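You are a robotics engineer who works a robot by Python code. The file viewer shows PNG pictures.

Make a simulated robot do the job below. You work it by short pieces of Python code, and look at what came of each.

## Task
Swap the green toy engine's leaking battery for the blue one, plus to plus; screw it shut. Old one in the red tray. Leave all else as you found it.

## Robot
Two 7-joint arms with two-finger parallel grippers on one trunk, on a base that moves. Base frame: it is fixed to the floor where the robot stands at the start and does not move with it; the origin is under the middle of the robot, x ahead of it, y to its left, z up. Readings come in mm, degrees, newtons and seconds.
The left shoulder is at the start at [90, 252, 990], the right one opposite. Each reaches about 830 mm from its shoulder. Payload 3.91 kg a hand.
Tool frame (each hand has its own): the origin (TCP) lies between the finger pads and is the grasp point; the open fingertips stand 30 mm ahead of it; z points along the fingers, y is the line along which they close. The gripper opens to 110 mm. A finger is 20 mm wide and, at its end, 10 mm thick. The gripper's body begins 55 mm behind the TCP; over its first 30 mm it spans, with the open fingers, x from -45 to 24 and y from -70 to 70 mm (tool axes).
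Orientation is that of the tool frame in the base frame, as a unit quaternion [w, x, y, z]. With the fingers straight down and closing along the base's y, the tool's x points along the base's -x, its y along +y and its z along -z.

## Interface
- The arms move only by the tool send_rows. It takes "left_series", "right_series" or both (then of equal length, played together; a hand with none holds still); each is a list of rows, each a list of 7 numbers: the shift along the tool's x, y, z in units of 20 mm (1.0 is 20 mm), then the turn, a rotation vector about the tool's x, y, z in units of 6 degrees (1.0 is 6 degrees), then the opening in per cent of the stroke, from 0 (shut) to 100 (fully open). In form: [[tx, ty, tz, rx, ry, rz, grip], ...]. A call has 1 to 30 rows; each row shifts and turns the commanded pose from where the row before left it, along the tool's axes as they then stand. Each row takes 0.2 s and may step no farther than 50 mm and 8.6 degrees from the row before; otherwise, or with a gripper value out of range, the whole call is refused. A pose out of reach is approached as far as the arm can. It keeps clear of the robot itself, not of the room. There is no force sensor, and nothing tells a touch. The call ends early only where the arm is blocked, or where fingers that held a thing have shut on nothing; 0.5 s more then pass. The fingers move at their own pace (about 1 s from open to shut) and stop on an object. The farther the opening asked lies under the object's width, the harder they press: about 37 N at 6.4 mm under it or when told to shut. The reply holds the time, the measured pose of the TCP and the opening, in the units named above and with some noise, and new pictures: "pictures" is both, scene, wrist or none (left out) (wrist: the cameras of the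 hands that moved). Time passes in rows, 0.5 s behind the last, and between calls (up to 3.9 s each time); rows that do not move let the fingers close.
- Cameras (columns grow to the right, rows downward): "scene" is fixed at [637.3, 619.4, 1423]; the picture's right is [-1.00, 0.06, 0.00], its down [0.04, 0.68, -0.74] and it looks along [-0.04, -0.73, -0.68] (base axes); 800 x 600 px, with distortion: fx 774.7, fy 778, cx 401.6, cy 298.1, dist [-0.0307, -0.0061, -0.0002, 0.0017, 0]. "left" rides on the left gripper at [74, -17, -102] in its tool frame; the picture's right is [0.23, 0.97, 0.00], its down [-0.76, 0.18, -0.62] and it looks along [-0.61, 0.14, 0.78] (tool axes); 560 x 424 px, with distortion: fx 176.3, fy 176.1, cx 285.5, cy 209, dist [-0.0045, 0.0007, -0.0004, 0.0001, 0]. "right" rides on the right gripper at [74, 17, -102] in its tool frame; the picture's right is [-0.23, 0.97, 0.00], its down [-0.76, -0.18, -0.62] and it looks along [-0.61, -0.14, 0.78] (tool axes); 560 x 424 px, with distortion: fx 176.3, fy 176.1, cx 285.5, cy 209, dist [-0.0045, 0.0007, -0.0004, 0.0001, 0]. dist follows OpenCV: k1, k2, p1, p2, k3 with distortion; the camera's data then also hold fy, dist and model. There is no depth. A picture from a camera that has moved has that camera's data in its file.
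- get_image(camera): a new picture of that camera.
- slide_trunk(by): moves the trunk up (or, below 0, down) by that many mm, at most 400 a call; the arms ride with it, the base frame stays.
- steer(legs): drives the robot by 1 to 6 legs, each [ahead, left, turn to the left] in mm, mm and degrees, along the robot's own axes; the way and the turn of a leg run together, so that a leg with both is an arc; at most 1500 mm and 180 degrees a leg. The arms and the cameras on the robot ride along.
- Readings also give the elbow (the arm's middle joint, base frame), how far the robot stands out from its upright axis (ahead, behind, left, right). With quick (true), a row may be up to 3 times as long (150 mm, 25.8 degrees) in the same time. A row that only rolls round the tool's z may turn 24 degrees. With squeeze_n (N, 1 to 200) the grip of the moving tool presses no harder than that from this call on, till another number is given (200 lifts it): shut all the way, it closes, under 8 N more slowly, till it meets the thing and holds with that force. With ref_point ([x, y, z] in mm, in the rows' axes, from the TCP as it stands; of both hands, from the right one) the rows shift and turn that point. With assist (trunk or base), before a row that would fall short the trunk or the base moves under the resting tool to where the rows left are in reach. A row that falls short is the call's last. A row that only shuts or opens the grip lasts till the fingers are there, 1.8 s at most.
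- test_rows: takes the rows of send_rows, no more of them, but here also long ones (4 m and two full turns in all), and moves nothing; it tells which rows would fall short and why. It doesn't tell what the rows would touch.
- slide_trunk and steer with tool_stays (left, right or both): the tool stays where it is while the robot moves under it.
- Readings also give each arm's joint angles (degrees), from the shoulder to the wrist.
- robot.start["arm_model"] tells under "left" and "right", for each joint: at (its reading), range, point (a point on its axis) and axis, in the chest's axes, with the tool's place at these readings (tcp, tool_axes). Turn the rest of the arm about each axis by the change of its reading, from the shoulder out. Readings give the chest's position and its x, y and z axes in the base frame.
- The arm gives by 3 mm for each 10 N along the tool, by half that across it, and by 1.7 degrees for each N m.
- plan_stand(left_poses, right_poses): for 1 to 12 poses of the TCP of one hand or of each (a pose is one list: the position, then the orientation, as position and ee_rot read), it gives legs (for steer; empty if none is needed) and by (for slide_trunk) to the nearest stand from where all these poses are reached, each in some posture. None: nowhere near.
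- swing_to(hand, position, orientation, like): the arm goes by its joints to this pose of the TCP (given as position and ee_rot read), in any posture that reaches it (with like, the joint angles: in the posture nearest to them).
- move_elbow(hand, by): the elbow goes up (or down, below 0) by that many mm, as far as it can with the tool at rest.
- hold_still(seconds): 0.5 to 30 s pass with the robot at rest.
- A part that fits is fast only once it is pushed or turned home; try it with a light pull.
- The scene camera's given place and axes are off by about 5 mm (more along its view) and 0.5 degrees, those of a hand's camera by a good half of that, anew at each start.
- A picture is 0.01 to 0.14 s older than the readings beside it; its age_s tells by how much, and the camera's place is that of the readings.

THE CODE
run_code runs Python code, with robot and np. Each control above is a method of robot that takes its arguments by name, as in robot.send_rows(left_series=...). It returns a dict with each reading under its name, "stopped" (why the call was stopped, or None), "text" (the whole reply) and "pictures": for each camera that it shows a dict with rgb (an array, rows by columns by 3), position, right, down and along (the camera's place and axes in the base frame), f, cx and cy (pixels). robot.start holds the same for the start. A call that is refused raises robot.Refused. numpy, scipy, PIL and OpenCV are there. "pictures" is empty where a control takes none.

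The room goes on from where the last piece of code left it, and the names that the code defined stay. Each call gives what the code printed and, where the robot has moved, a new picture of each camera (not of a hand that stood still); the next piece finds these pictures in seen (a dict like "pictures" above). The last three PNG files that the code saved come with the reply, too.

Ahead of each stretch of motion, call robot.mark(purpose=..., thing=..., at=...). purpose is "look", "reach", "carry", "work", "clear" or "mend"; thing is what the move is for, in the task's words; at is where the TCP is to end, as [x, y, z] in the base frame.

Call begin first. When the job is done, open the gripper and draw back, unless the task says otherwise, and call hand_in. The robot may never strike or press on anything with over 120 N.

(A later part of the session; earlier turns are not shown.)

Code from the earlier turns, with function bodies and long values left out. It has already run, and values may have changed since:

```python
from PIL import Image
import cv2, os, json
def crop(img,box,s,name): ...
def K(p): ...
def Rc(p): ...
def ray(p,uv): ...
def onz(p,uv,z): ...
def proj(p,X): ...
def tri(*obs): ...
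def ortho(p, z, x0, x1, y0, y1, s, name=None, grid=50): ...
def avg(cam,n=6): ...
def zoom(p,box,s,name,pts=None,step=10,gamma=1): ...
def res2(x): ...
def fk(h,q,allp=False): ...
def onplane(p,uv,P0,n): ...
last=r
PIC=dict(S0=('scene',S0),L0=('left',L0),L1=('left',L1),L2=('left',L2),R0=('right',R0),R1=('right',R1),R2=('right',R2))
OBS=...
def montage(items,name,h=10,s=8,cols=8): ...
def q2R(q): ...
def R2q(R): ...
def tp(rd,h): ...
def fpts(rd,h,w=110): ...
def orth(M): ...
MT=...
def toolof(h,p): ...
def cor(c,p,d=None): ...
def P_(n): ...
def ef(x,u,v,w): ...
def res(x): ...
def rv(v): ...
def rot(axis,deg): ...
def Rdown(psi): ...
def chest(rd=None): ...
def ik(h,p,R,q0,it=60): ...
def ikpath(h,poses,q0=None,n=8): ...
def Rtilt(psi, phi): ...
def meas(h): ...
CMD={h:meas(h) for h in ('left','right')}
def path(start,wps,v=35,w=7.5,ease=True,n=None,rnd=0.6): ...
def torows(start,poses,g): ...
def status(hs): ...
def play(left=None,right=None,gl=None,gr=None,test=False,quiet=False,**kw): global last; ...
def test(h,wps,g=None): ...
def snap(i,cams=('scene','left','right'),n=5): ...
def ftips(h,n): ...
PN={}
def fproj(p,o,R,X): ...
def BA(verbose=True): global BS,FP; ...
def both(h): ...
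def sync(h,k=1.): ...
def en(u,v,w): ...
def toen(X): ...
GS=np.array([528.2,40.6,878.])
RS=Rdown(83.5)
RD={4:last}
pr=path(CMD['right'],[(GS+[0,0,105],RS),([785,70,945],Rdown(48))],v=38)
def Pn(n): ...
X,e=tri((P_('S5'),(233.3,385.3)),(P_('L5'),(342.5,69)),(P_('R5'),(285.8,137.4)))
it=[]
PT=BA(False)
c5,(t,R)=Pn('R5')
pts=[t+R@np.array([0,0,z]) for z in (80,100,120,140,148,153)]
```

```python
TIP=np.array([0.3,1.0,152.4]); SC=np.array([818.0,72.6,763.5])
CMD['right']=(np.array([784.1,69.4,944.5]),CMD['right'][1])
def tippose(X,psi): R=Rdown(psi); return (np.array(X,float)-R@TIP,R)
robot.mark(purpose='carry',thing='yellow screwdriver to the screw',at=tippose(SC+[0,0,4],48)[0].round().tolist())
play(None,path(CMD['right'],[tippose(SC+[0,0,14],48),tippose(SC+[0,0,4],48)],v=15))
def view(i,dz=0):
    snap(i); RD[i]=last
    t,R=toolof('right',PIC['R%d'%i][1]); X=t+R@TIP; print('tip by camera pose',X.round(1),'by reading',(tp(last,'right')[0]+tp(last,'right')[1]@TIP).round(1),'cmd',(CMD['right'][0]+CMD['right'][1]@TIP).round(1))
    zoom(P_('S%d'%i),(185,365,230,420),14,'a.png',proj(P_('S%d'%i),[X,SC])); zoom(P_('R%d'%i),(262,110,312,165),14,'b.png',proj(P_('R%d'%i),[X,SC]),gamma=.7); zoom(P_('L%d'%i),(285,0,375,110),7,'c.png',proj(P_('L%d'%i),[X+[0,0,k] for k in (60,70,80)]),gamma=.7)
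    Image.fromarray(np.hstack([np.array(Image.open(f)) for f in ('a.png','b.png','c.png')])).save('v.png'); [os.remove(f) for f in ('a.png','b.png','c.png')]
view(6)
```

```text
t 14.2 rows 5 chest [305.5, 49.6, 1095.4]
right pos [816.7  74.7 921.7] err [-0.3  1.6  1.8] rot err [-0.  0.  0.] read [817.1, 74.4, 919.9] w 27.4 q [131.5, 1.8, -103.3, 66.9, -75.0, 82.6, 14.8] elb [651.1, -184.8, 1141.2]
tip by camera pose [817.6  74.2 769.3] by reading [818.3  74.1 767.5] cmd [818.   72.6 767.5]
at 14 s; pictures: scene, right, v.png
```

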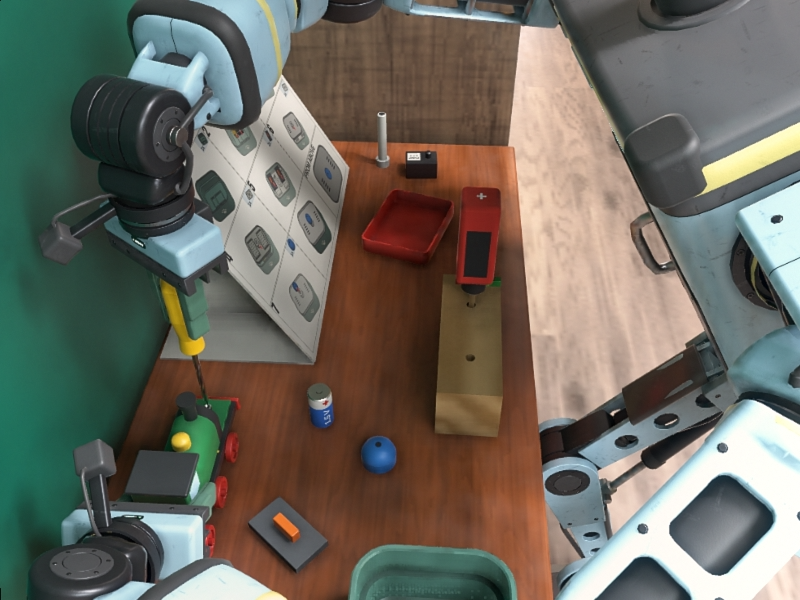

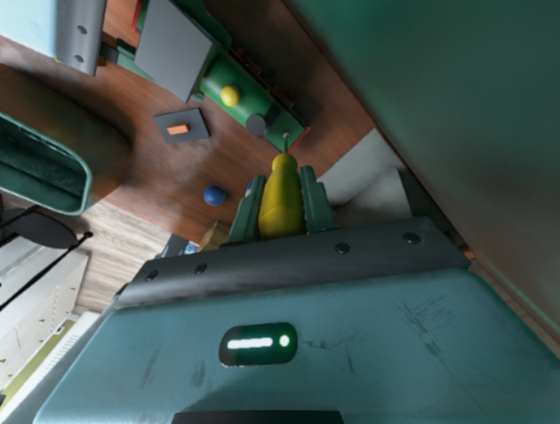

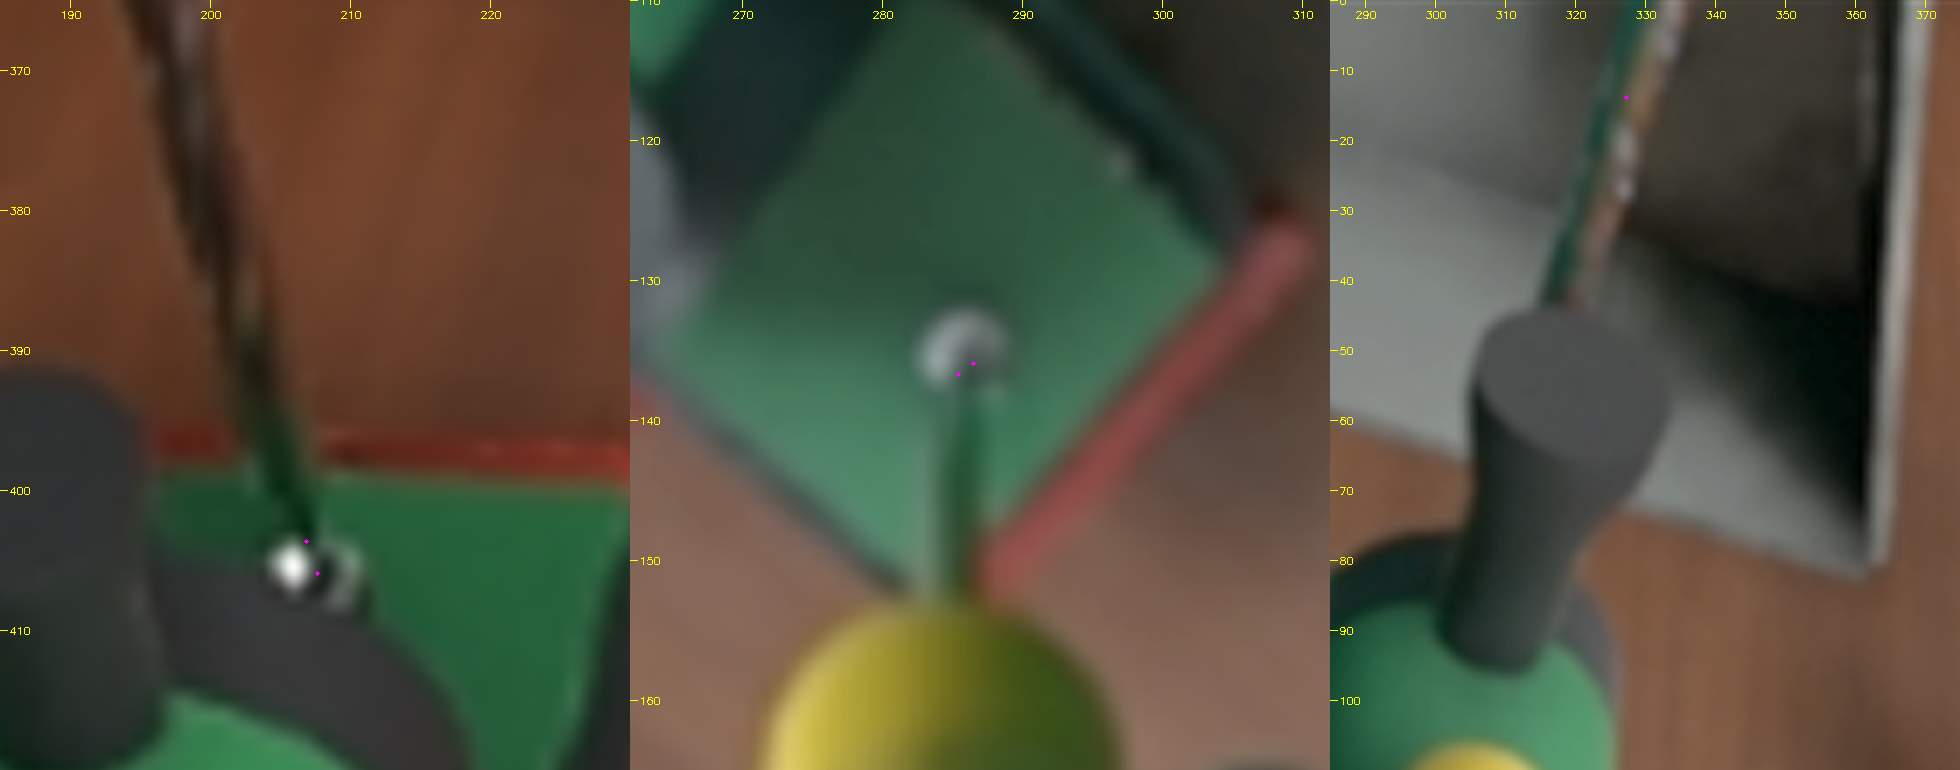

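```python
robot.mark(purpose='work',thing='screw',at=tippose(SC+[0,0,-7],48)[0].round().tolist())
play(None,[tippose(SC+[0,0,z],48) for z in (0,-4,-7)])
view(7)
def shift(a,b,box):
    x0,y0,x1,y1=box; A=cv2.cvtColor(PIC[a][1]['rgb'],cv2.COLOR_RGB2GRAY).astype('f4');B=cv2.cvtColor(PIC[b][1]['rgb'],cv2.COLOR_RGB2GRAY).astype('f4')
    m=14; res_=cv2.matchTemplate(B[max(y0-m,0):y1+m,x0-m:x1+m],A[y0:y1,x0:x1],cv2.TM_CCOEFF_NORMED); j,i=np.unravel_index(res_.argmax(),res_.shape)
    W=np.array([[1,0,x0-m+i],[0,1,max(y0-m,0)+j]],'f4')
    try: c,W=cv2.findTransformECC(A[y0:y1,x0:x1],B,W,cv2.MOTION_TRANSLATION,(3,50,1e-5),None,1)
    except Exception as e: c=-1
    return np.array([W[0,2]-x0,W[1,2]-y0]).round(2),round(c,2)
print('handle',shift('S6','S7',(178,335,208,360)),'expected',np.diff(proj(P_('S6'),[SC+[0,0,80],SC+[0,0,69]]),axis=0))
print('bumper',shift('S6','S7',(218,393,245,415)),'chim L',shift('L6','L7',(300,50,340,100)),'ball L',shift('L6','L7',(400,145,450,190)))
```

```text
t 15.0 rows 3 chest [305.1, 49.4, 1095.5]
right pos [816.8  74.9 912.1] err [-0.3  1.8  3.2] rot err [-0.3 -0.2 -0. ] read [816.6, 74.3, 912.0] w 27.4 q [130.8, 1.7, -103.6, 66.8, -75.6, 82.1, 14.9] elb [652.5, -183.1, 1138.3]
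tip by camera pose [818.3  73.7 759.7] by reading [817.6  72.9 759.6] cmd [818.   72.6 756.5]
handle (array([0.76, 4.24], dtype=float32), 0.89) expected [[1.981 7.333]]
bumper (array([ 0.01, -0.02], dtype=float32), 1.0) chim L (array([-0.03, -0.  ], dtype=float32), 1.0) ball L (array([0.05, 0.03], dtype=float32), 1.0)
at 15 s; pictures: scene, right, v.png
```

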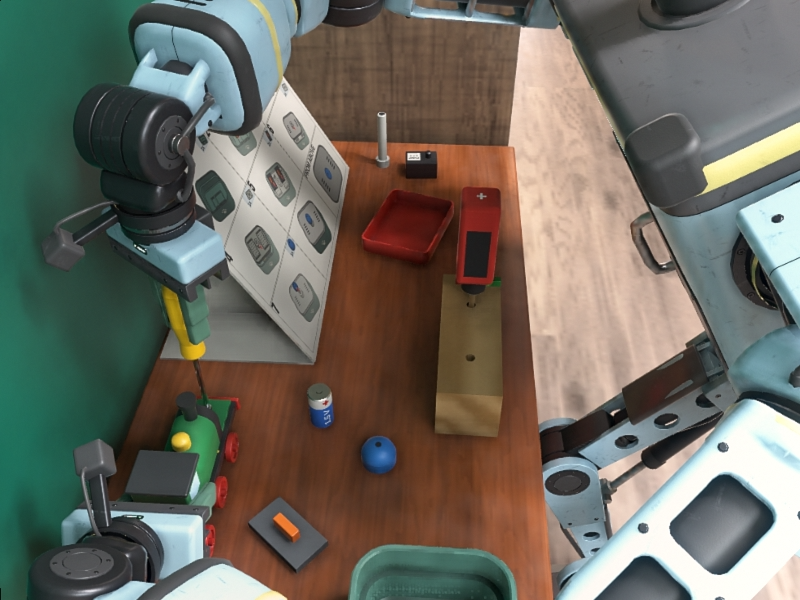

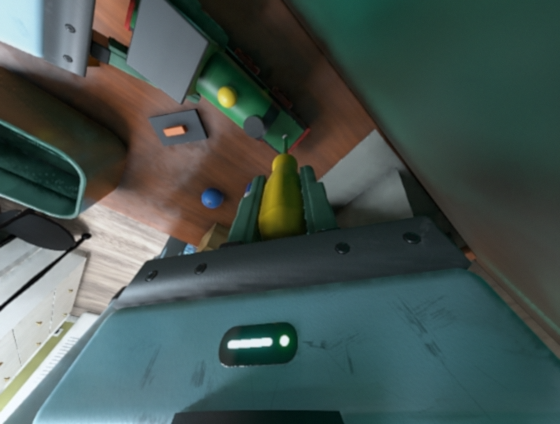

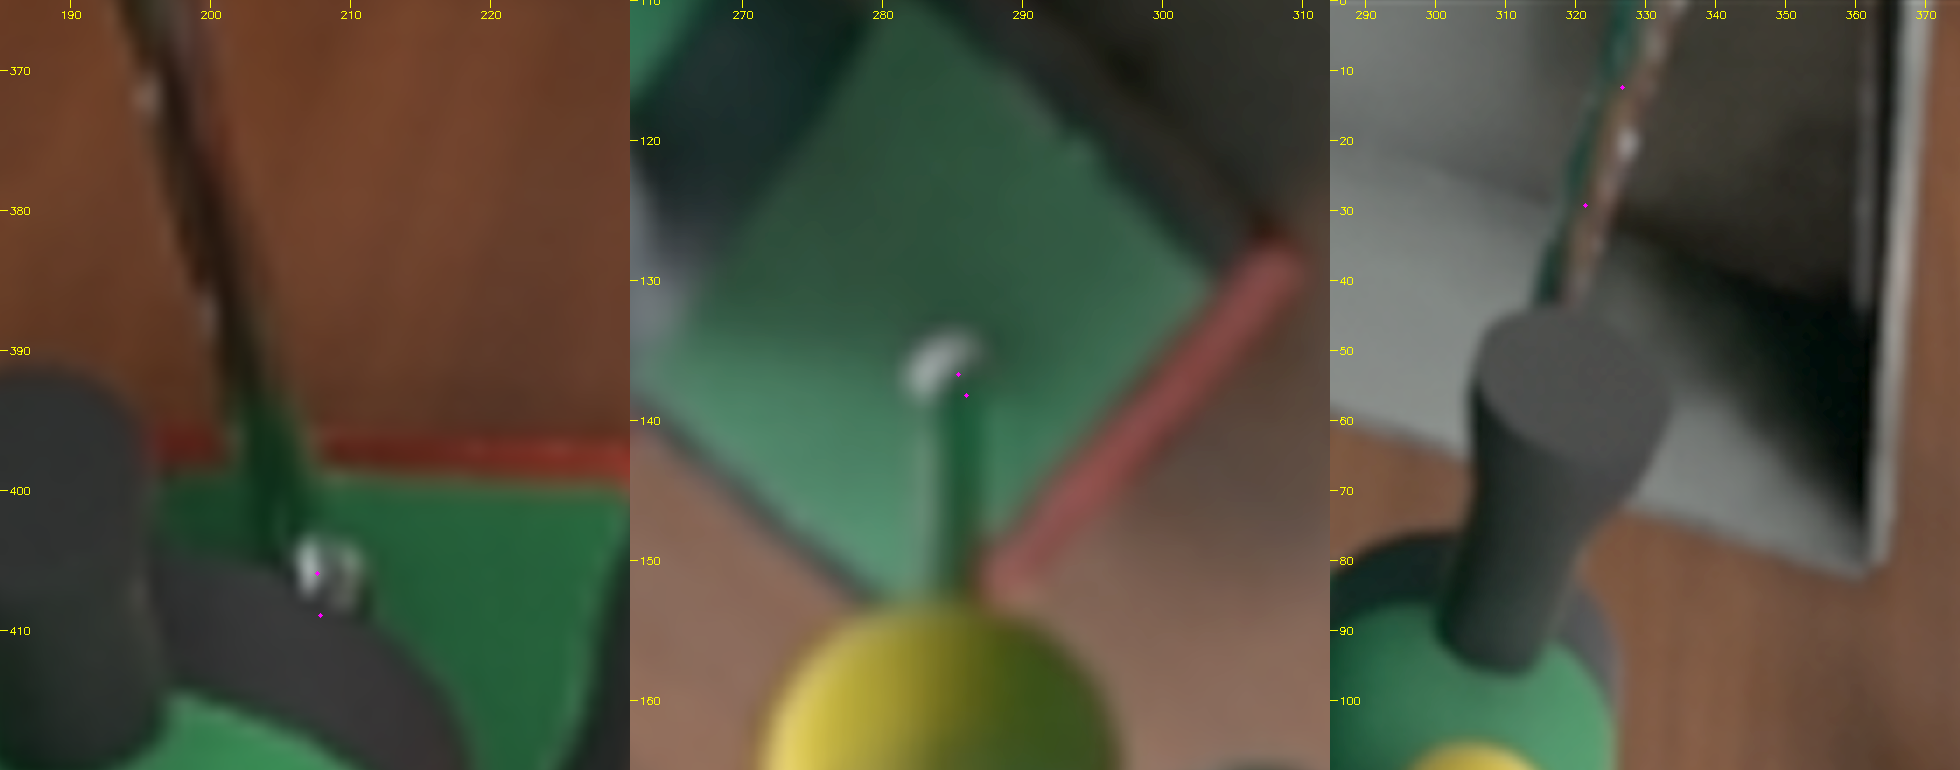

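```python
print('R deck corner',shift('R6','R7',(298,120,315,140)),'R handle',shift('R6','R7',(268,150,300,175)),'R ball',shift('R6','R7',(200,184,228,210)))
print('S handle',shift('S6','S7',(186,345,208,358)),'S body',shift('S6','S7',(150,245,200,285)), 'S finger',shift('S6','S7',(188,305,212,335)))
print('exp per 10 mm body',np.diff(proj(P_('S6'),[SC+[-30,40,220],SC+[-30,40,210]]),axis=0))
def strip(names,box,s,name,gamma=.7):
    ims=[]
    for n in names: zoom(PIC[n][1],box,s,'t.png',gamma=gamma,step=5); ims.append(np.array(Image.open('t.png')))
    os.remove('t.png'); Image.fromarray(np.hstack(ims)).save(name)
strip(['S0','S5','S6','S7'],(195,388,220,416),18,'a.png'); strip(['R6','R7'],(272,124,300,156),20,'b.png')
```

```text
R deck corner (array([-0.64,  1.52], dtype=float32), 0.98) R handle (array([-0.12,  0.29], dtype=float32), 0.99) R ball (array([-2.06,  1.97], dtype=float32), 0.98)
S handle (array([0.87, 4.45], dtype=float32), 0.9) S body (array([1.46, 6.28], dtype=float32), 1.0) S finger (array([0.94, 5.16], dtype=float32), 0.97)
exp per 10 mm body [[2.135 8.711]]
at 15 s; pictures: a.png, b.png
```

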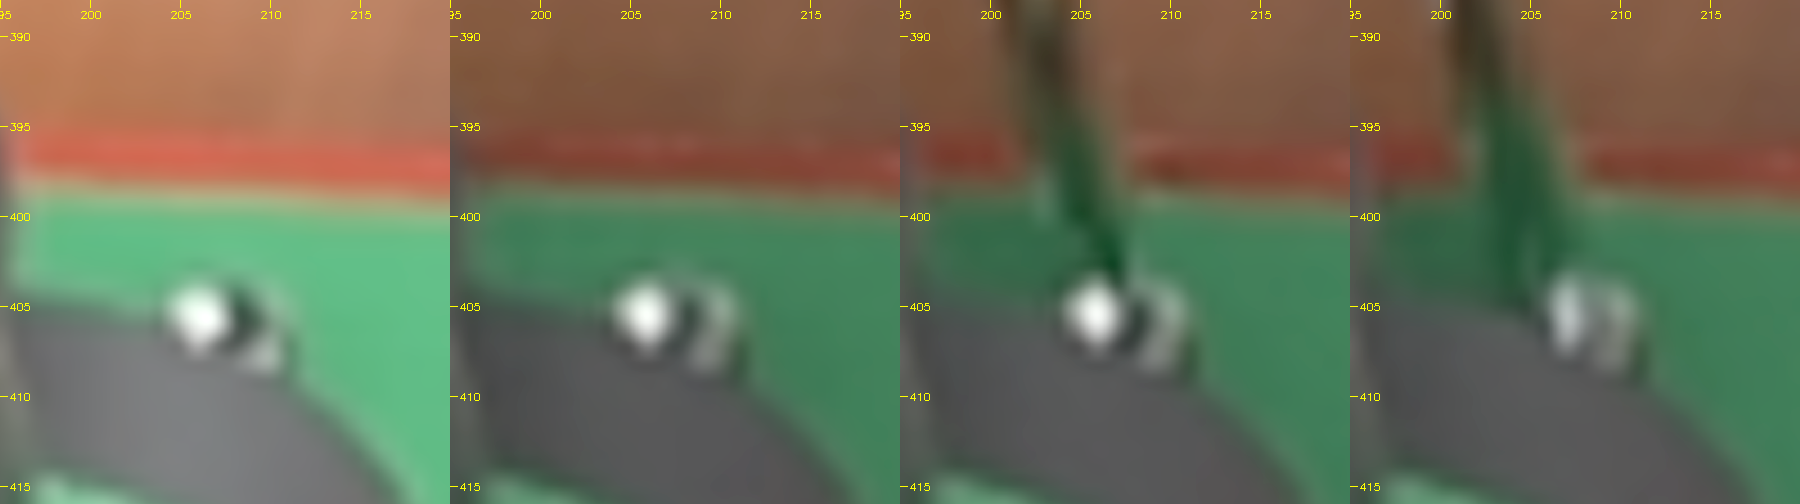

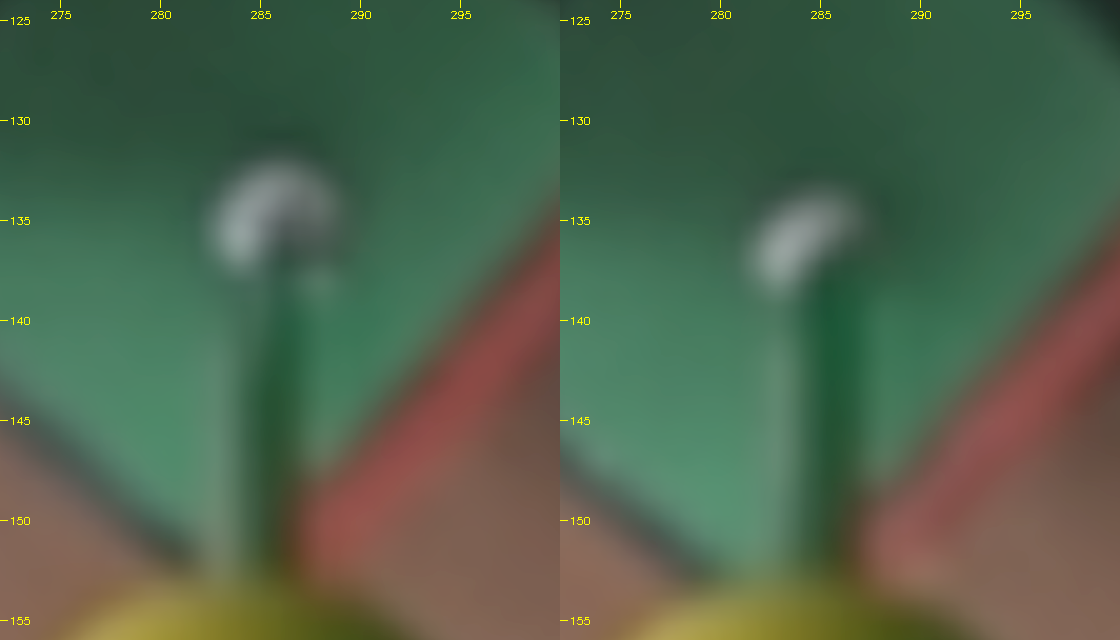

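```python
def tiprows(rows,test=False,quiet=False):
    global last
    rows=[[float(a) for a in r]+[0.] for r in rows]
    if test: return robot.test_rows(right_series=rows,ref_point=TIP.tolist())['text']
    last=robot.send_rows(right_series=rows,ref_point=TIP.tolist())
    p_,R=CMD['right']; X=p_+R@TIP
    for r in rows: X=X+R@np.array(r[:3])*20; R=R@rv(np.radians(np.array(r[3:6])*6))
    CMD['right']=(X-R@TIP,R)
    if last['stopped']: print('STOPPED',last['text'])
    if not quiet: print('t',last['t']); status(['right'])
def rollr(deg,mx=23.5):
    n=int(np.ceil(abs(deg)/mx)); return [[0,0,0,0,0,-deg/n/6]]*n      # deg>0: anticlockwise from above
def dzr(dz): return [[0,0,-dz/20,0,0,0]]
t_=tiprows(rollr(185),test=True); print(t_)
if 'every' in t_:
    tiprows(rollr(185)); view(8)
    print('S handle',shift('S7','S8',(186,349,208,362)),'bumper',shift('S7','S8',(218,393,245,415)),'R handle',shift('R7','R8',(268,150,300,175)))
```

```text
every row is in reach
t 17.3
right pos [818.5  73.2 912.8] err [-0.5  1.   3.9] rot err [-0.2 -0.4  0. ] read [818.6, 73.2, 913.7] w 26.8 q [125.8, 2.6, -95.3, 66.6, -83.8, 87.4, -169.3] elb [659.0, -186.6, 1112.6]
tip by camera pose [818.6  73.  760.4] by reading [818.4  72.6 761.3] cmd [818.   72.6 756.5]
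S handle (array([-1.69,  0.14], dtype=float32), 0.99) bumper (array([0.06, 0.03], dtype=float32), 1.0) R handle (array([13.89, 21.12], dtype=float32), 0.69)
at 17 s; pictures: scene, right, v.png
```

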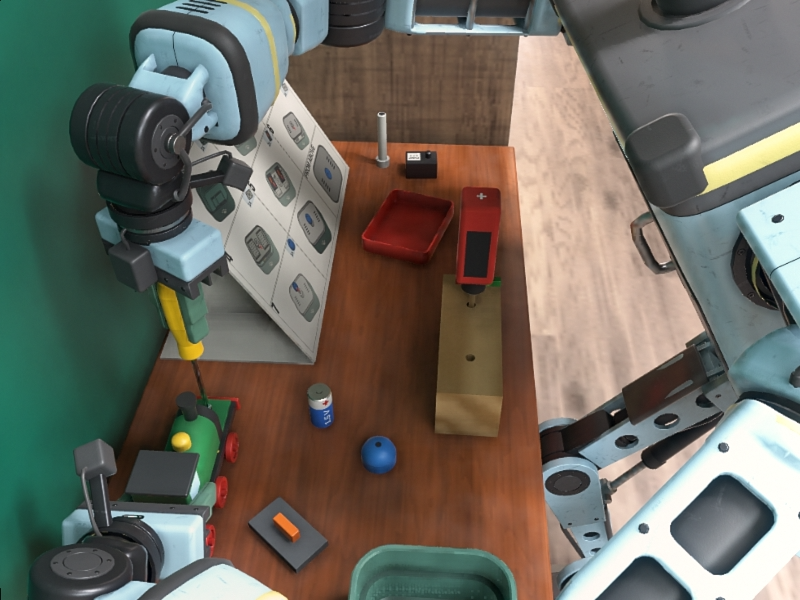

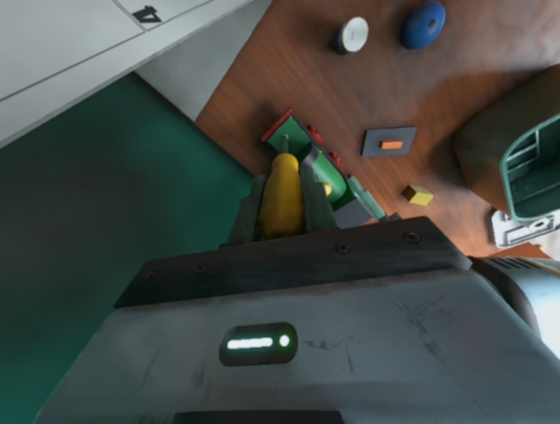

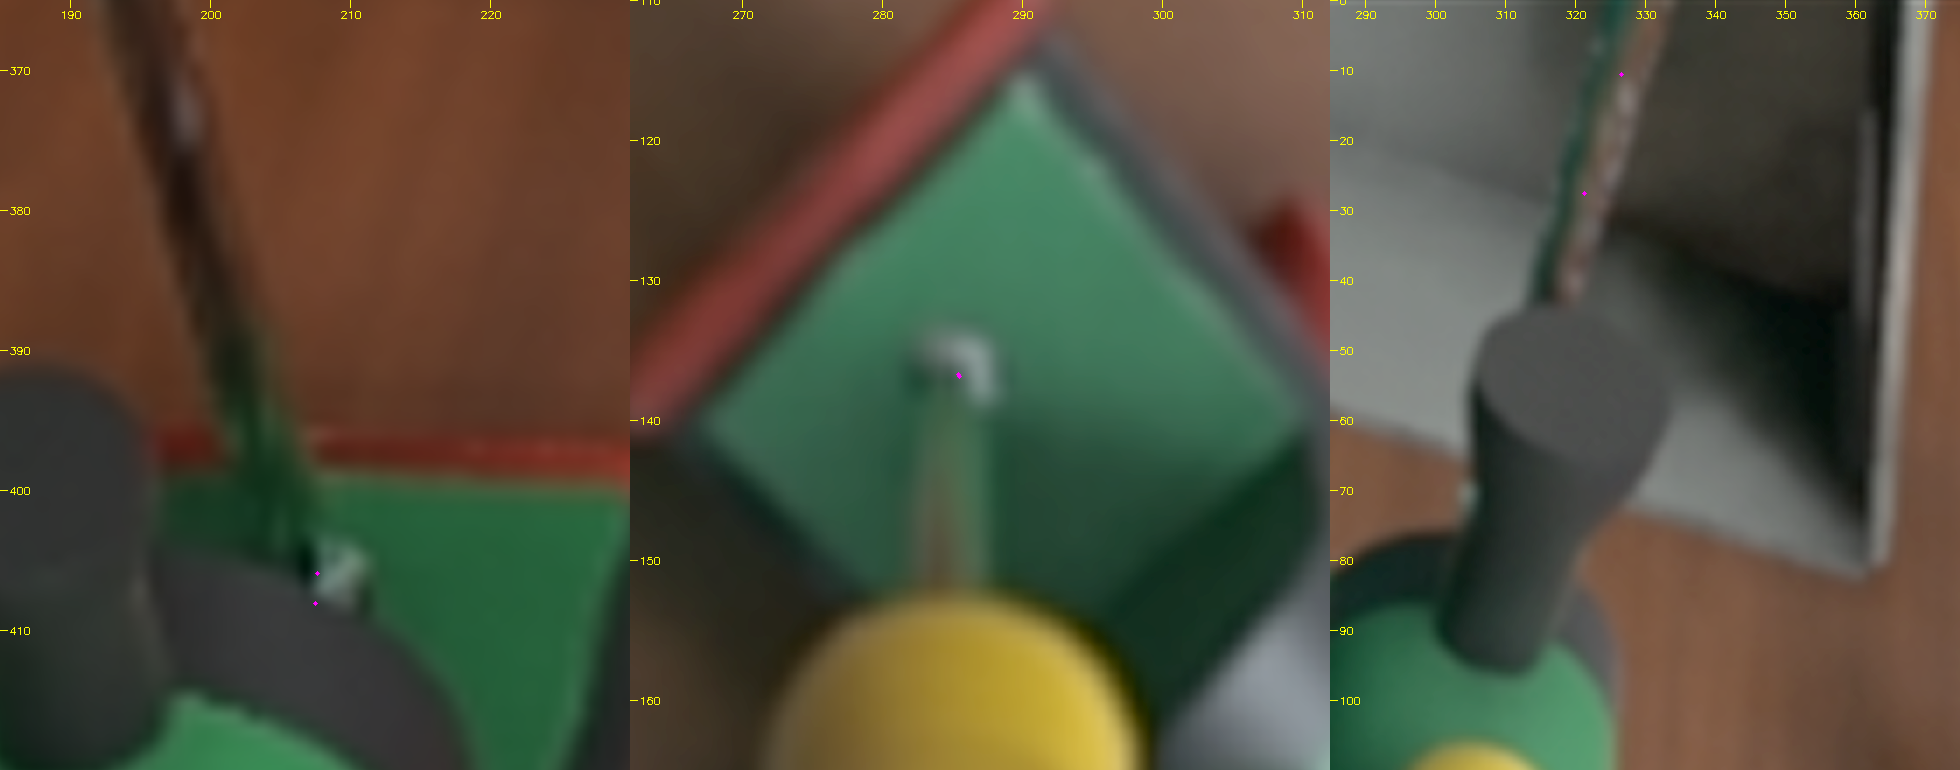

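```python
def tipmove(d):  # row shifting the tip by d (base axes) from the present commanded orientation
    return [list(CMD['right'][1].T@np.array(d,float)/20)+[0,0,0]]
tiprows(dzr(10)+rollr(-185)); view(9)
strip(['S5','S6','S7','S8','S9'],(197,392,218,414),18,'a.png'); strip(['R6','R9'],(272,124,300,156),20,'b.png')
print('S handle',shift('S6','S9',(186,345,208,358)),'screw',shift('S6','S9',(208,402,214,410)))
```

```text
t 19.7
right pos [818.2  73.3 919.2] err [1.1 0.2 0.3] rot err [-0.1  0.   0.3] read [817.0, 74.0, 918.2] w 26.8 q [132.5, 1.8, -104.5, 66.9, -73.6, 81.9, 14.3] elb [649.8, -183.0, 1141.5]
tip by camera pose [819.1  72.5 766.8] by reading [817.9  73.6 765.8] cmd [818.   72.6 766.5]
S handle (array([-0.08,  0.34], dtype=float32), 0.99) screw (array([ 0.01, -0.06], dtype=float32), 0.98)
at 20 s; pictures: scene, right, v.png, a.png, b.png
```

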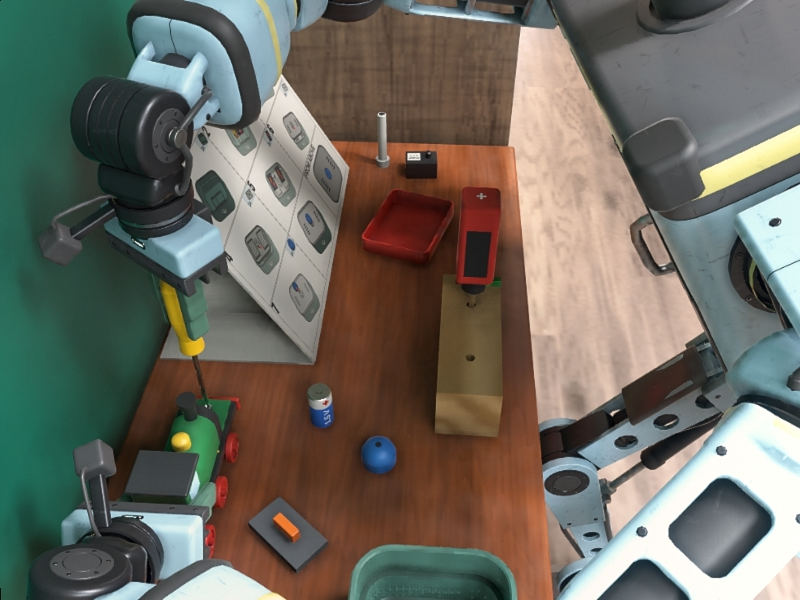

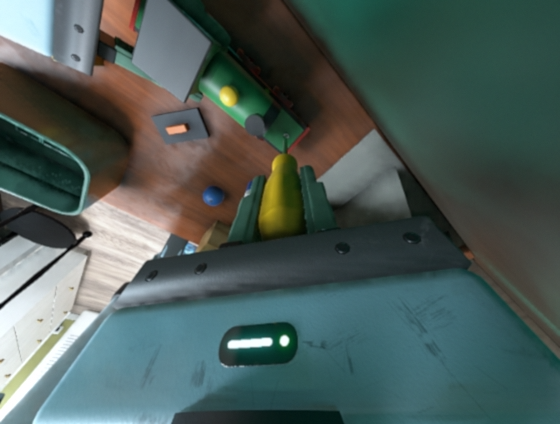

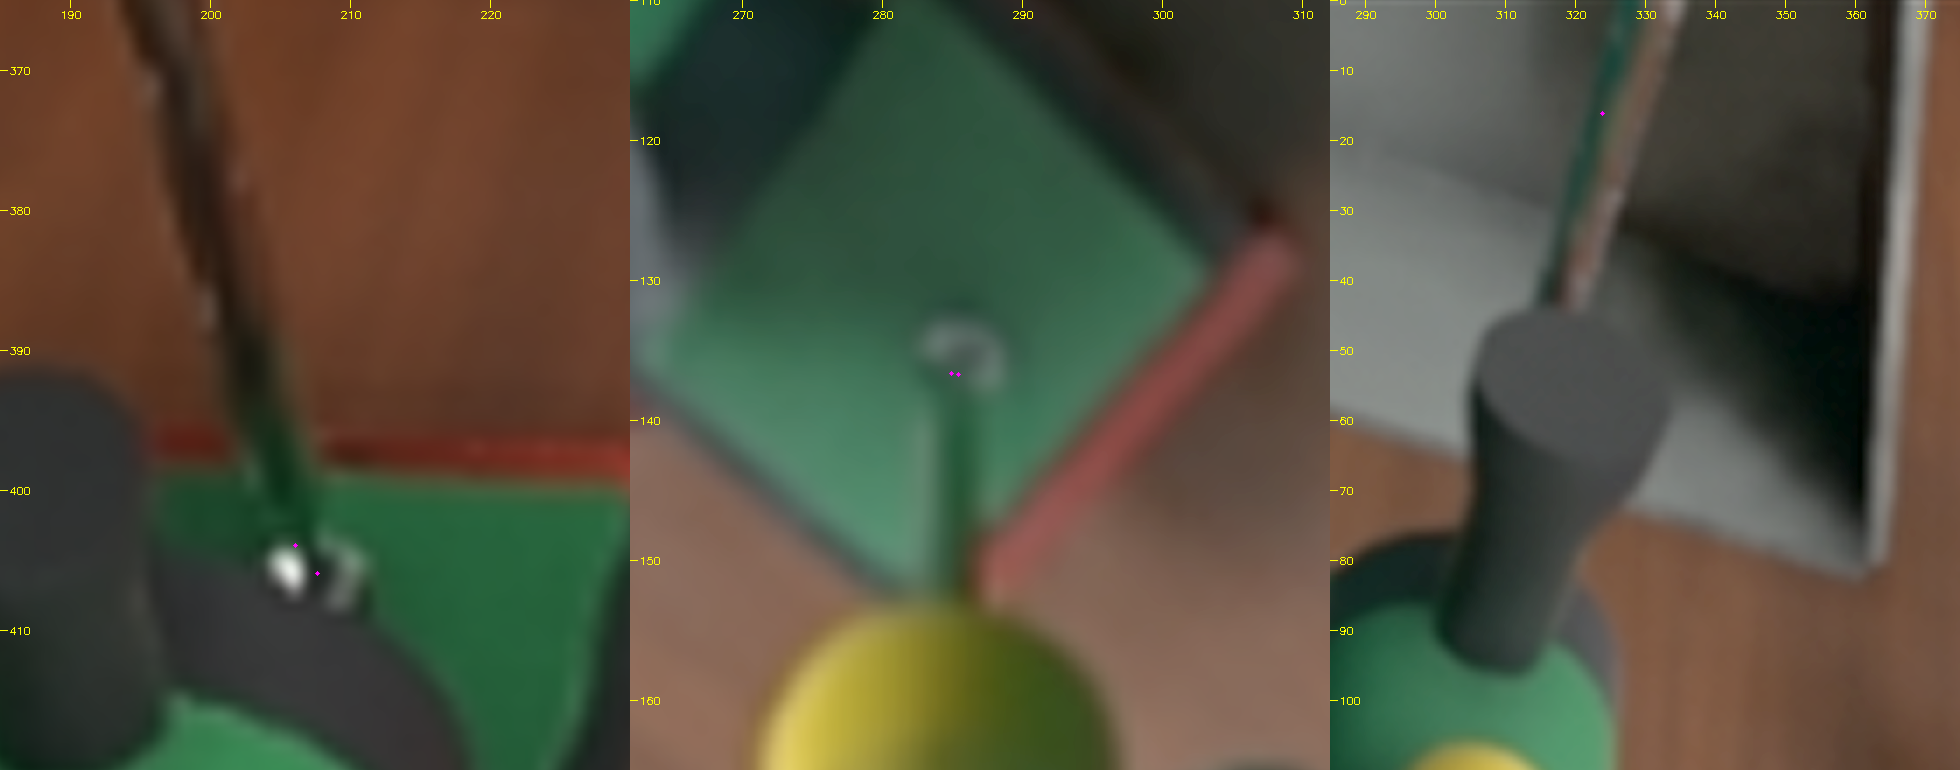

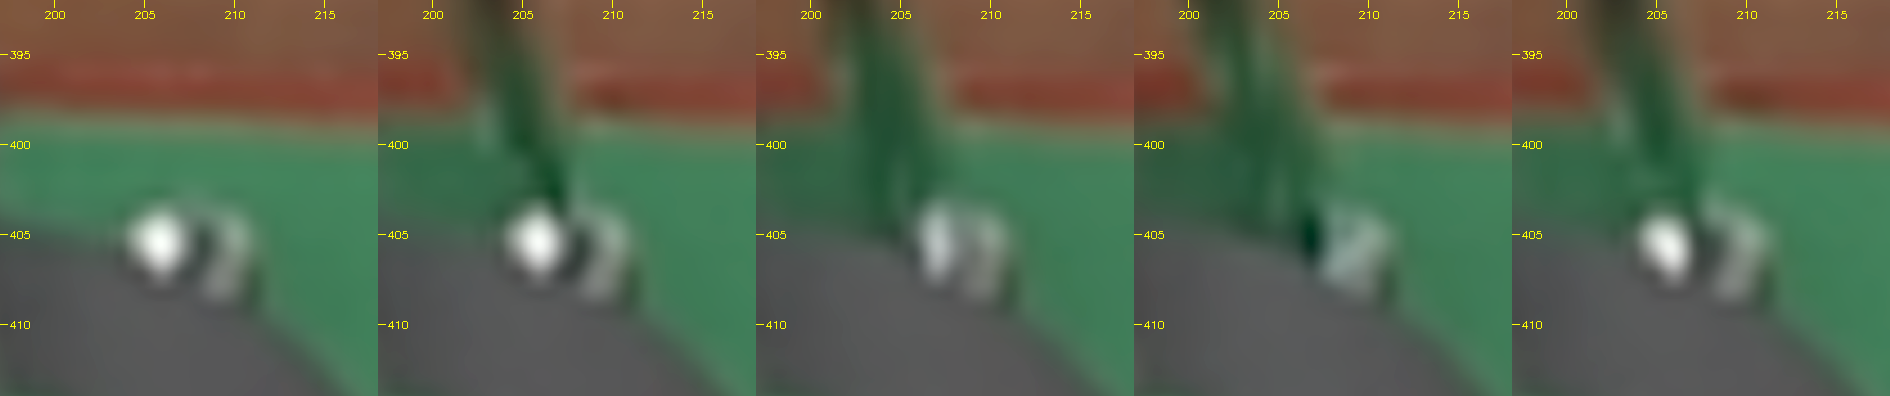

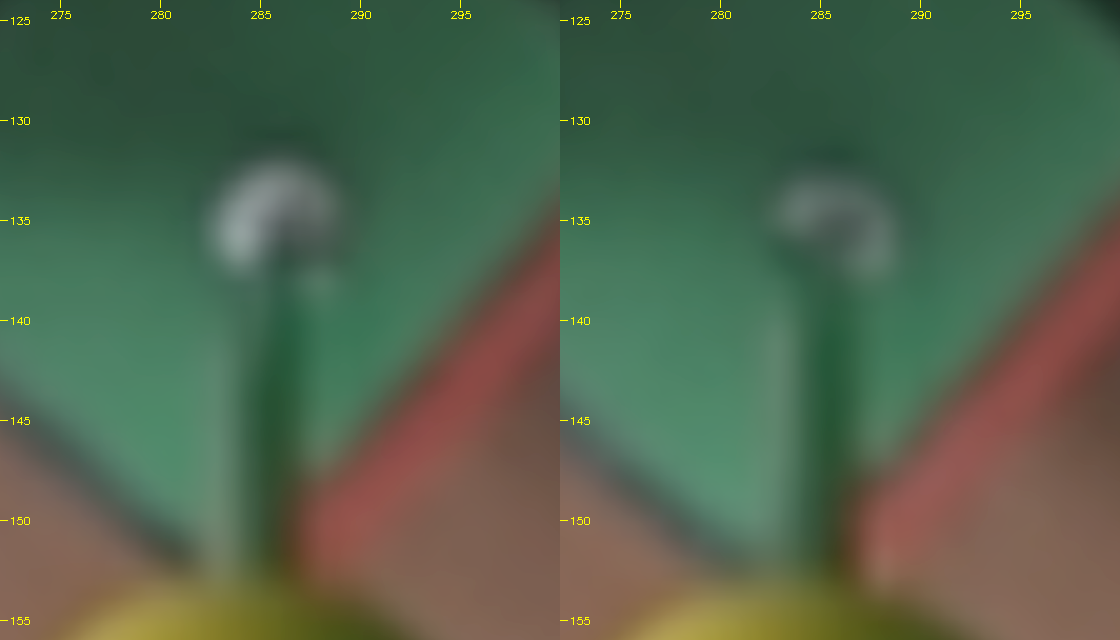

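```python
TIP=np.array([0.3,0.4,152.0])
def stroke(deg,down=10,up=10):
    tiprows(dzr(-down*.6)+dzr(-down*.4)+rollr(deg)+dzr(up*.7)+dzr(up*.3)+rollr(-deg))
stroke(185,10,10.3); snap(10); RD[10]=last
strip(['S6','S9','S10'],(197,392,218,414),22,'a.png'); strip(['R6','R9','R10'],(272,124,300,156),18,'b.png')
print('S handle',shift('S6','S10',(186,345,208,358)),'screw',shift('S6','S10',(208,402,214,410)),'bumper',shift('S6','S10',(218,393,245,415)))
```

```text
t 24.3
right pos [818.1  73.  919.7] err [ 1.1 -0.1  0.5] rot err [0.  0.1 0.4] read [817.0, 73.7, 918.7] w 26.8 q [132.2, 1.8, -104.6, 66.8, -73.6, 81.7, 14.0] elb [651.0, -183.2, 1142.6]
S handle (array([0.58, 0.28], dtype=float32), 0.99) screw (array([-3.49,  0.61], dtype=float32), 0.66) bumper (array([-0.01, -0.03], dtype=float32), 0.99)
at 24 s; pictures: scene, a.png, b.png
```

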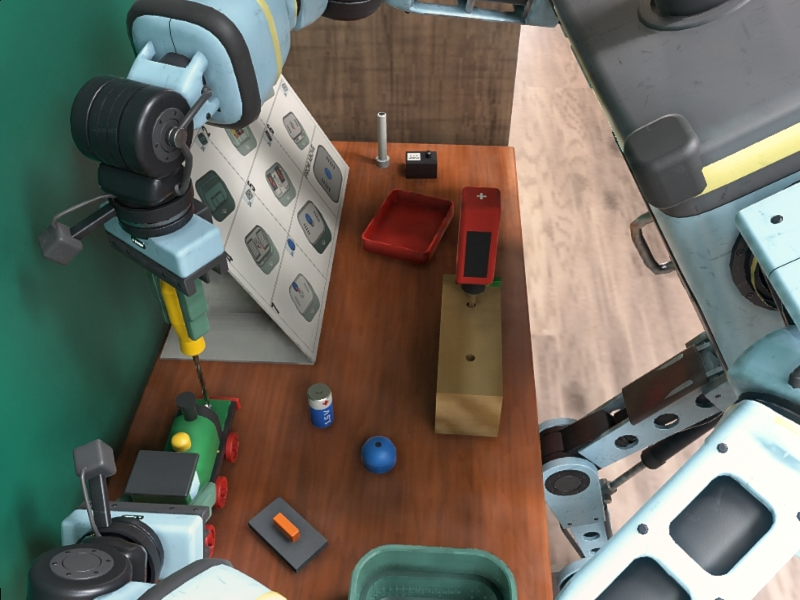

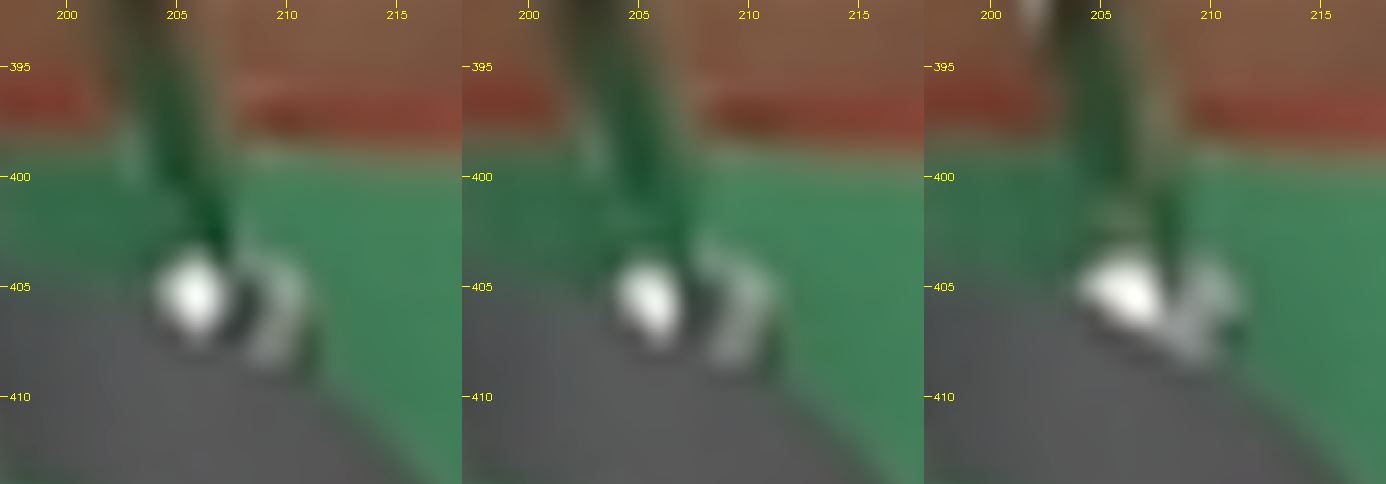

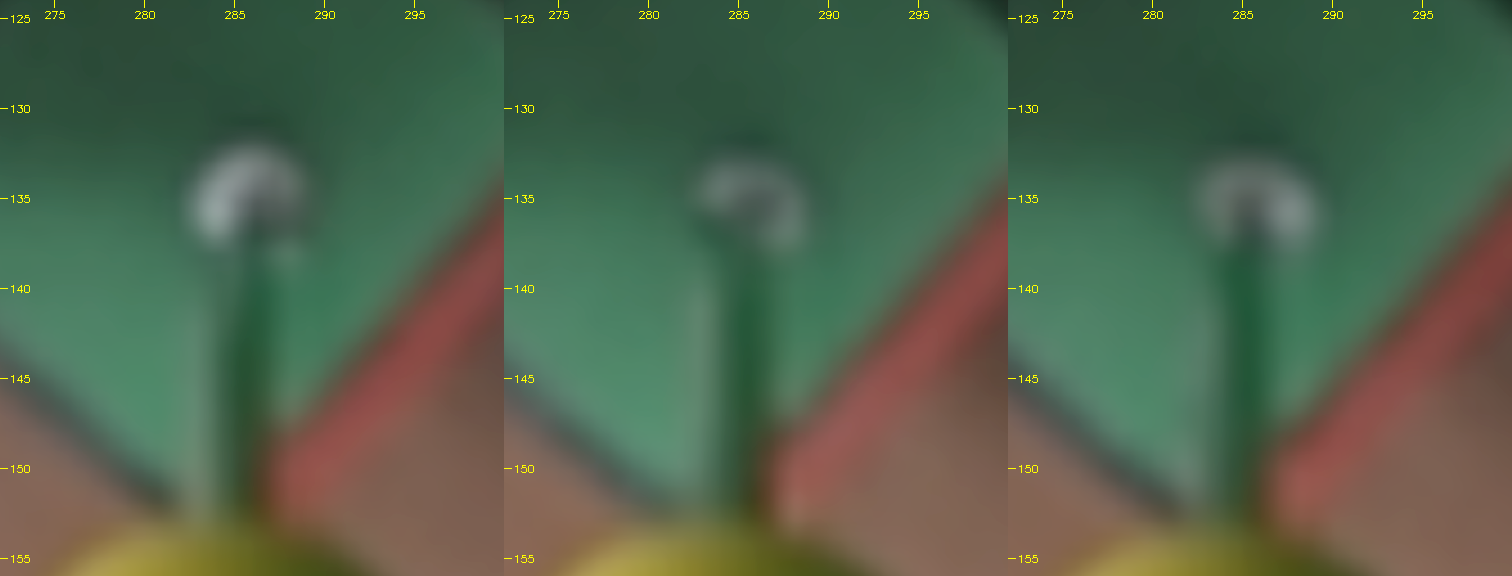

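```python
for n in ('S5','S6','S7','S8','S9','S10'):
    im=PIC[n][1]['rgb'].astype(float); print(n,'\n',im[401:411,203:213,0].astype(int))
def yedge(n):
    im=PIC[n][1]['rgb'].astype(float); c=(im[...,0]-im[...,2])/(im[...,0]+im[...,2]+1)
    pr=c[146:160,283:286].mean(1); lo,hi=pr[:3].mean(),pr[-3:].mean(); v=159.5-((pr-lo)/(hi-lo)).clip(0,1).sum()
    return round(v,2)
print([(n,yedge(n)) for n in ('R4','R5','R6','R7','R8','R9','R10')])
strip(['L6','L7','L8','L9','L10'],(305,0,345,55),9,'a.png')
strip(['R6','R9','R10'],(250,145,320,245),7,'b.png')
```

```text
S5 
 [[ 36  38  39  38  39  40  40  40  41  41]
 [ 38  39  40  39  43  43  41  40  40  39]
 [ 37  38  41  48  54  56  48  43  40  38]
 [ 40  44  88 129  82  66  72  76  49  38]
 [ 50  77 173 230 132  46  65 108  67  41]
 [ 47  58 145 229 125  41  62  96  65  44]
 [ 52  50  65 121  58  44  83  82  45  43]
 [ 56  55  53  59  50  58  87  71  35  44]
 [ 56  56  56  56  56  53  55  48  36  47]
 [ 55  55  57  57  56  55  53  52  47  45]]
S6 
 [[ 28  27  25  14  20  39  40  38  38  38]
 [ 27  28  27  15  12  45  41  37  36  36]
 [ 27  26  29  33  12  56  49  41  38  36]
 [ 30  31  78 125  47  69  78  75  46  37]
 [ 41  66 164 230 117  44  70 109  65  40]
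 [ 49  57 136 221 112  31  61  99  64  44]
 [ 54  51  63 112  51  34  82  84  44  43]
 [ 55  55  53  58  51  59  87  70  34  44]
 [ 55  56  57  56  56  54  55  48  36  46]
 [ 55  55  57  57  57  55  54  52  48  46]]
S7 
 [[ 19  14  22  18  25  33  39  38  37  37]
 [ 18  14  26  18  25  33  36  36  36  35]
 [ 21  16  29  22  49  49  43  39  35  35]
 [ 25  20  30  52 108  77  73  72  44  36]
 [ 33  27  30  71 150  95  83 105  64  38]
 [ 51  50  42  53 151 101  74  93  62  41]
 [ 55  56  55  55 110  70  75  82  46  41]
 [ 55  56  56  55  59  56  76  73  36  44]
 [ 55  57  58  57  56  55  56  50  36  47]
 [ 55  56  57  57  58  57  56  53  49  46]]
S8 
 [[ 21  16  22  21  28  43  46  40  39  37]
 [ 20  16  28  20  28  35  40  38  38  36]
 [ 20  19  32  20  30  45  44  40  36  36]
 [ 20  21  30  17  14  61  66  69  45  36]
 [ 32  27  27  16   2  60  78 104  74  40]
 [ 53  50  43  31  12  76 107  98  65  41]
 [ 56  57  56  53  43  92  94  79  42  41]
 [ 56  57  57  56  52  58  72  69  33  42]
 [ 56  57  58  57  55  54  54  50  38  46]
 [ 56  57  58  57  57  57  55  53  48  45]]
S9 
 [[ 25  26  17  19  23  36  42  40  39  39]
 [ 24  31  28  22  19  38  41  38  38  37]
 [ 25  25  30  25  22  58  51  43  37  38]
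 [ 27  30  77  68  30  69  78  75  47  38]
 [ 36  71 177 177  48  39  71 109  76  42]
 [ 49  64 157 222  68  34  69  99  69  43]
 [ 54  52  70 132  53  46  84  86  46  43]
 [ 56  56  53  62  52  60  89  72  34  42]
 [ 56  57  57  57  56  54  55  48  36  45]
 [ 55  57  57  57  57  55  54  53  48  45]]
S10 
 [[ 28  28  33  38  35  25  34  40  39  37]
 [ 29  30  41  52  43  20  33  41  37  37]
 [ 30  29  36  55  53  24  40  46  38  37]
 [ 31  38  89 139 113  40  65  77  48  36]
 [ 42  75 172 238 212  68  86 112  76  40]
 [ 50  53  87 186 226 110 107  99  77  42]
 [ 54  54  50  70 101 112 111  73  34  37]
 [ 55  56  55  52  52  64  89  70  41  38]
 [ 56  57  57  57  55  53  53  50  44  44]
 [ 55  56  56  57  57  55  53  51  48  44]]
[('R4', np.float64(152.42)), ('R5', np.float64(153.27)), ('R6', np.float64(152.59)), ('R7', np.float64(152.77)), ('R8', np.float64(152.3)), ('R9', np.float64(152.8)), ('R10', np.float64(152.57))]
at 24 s; pictures: a.png, b.png
```

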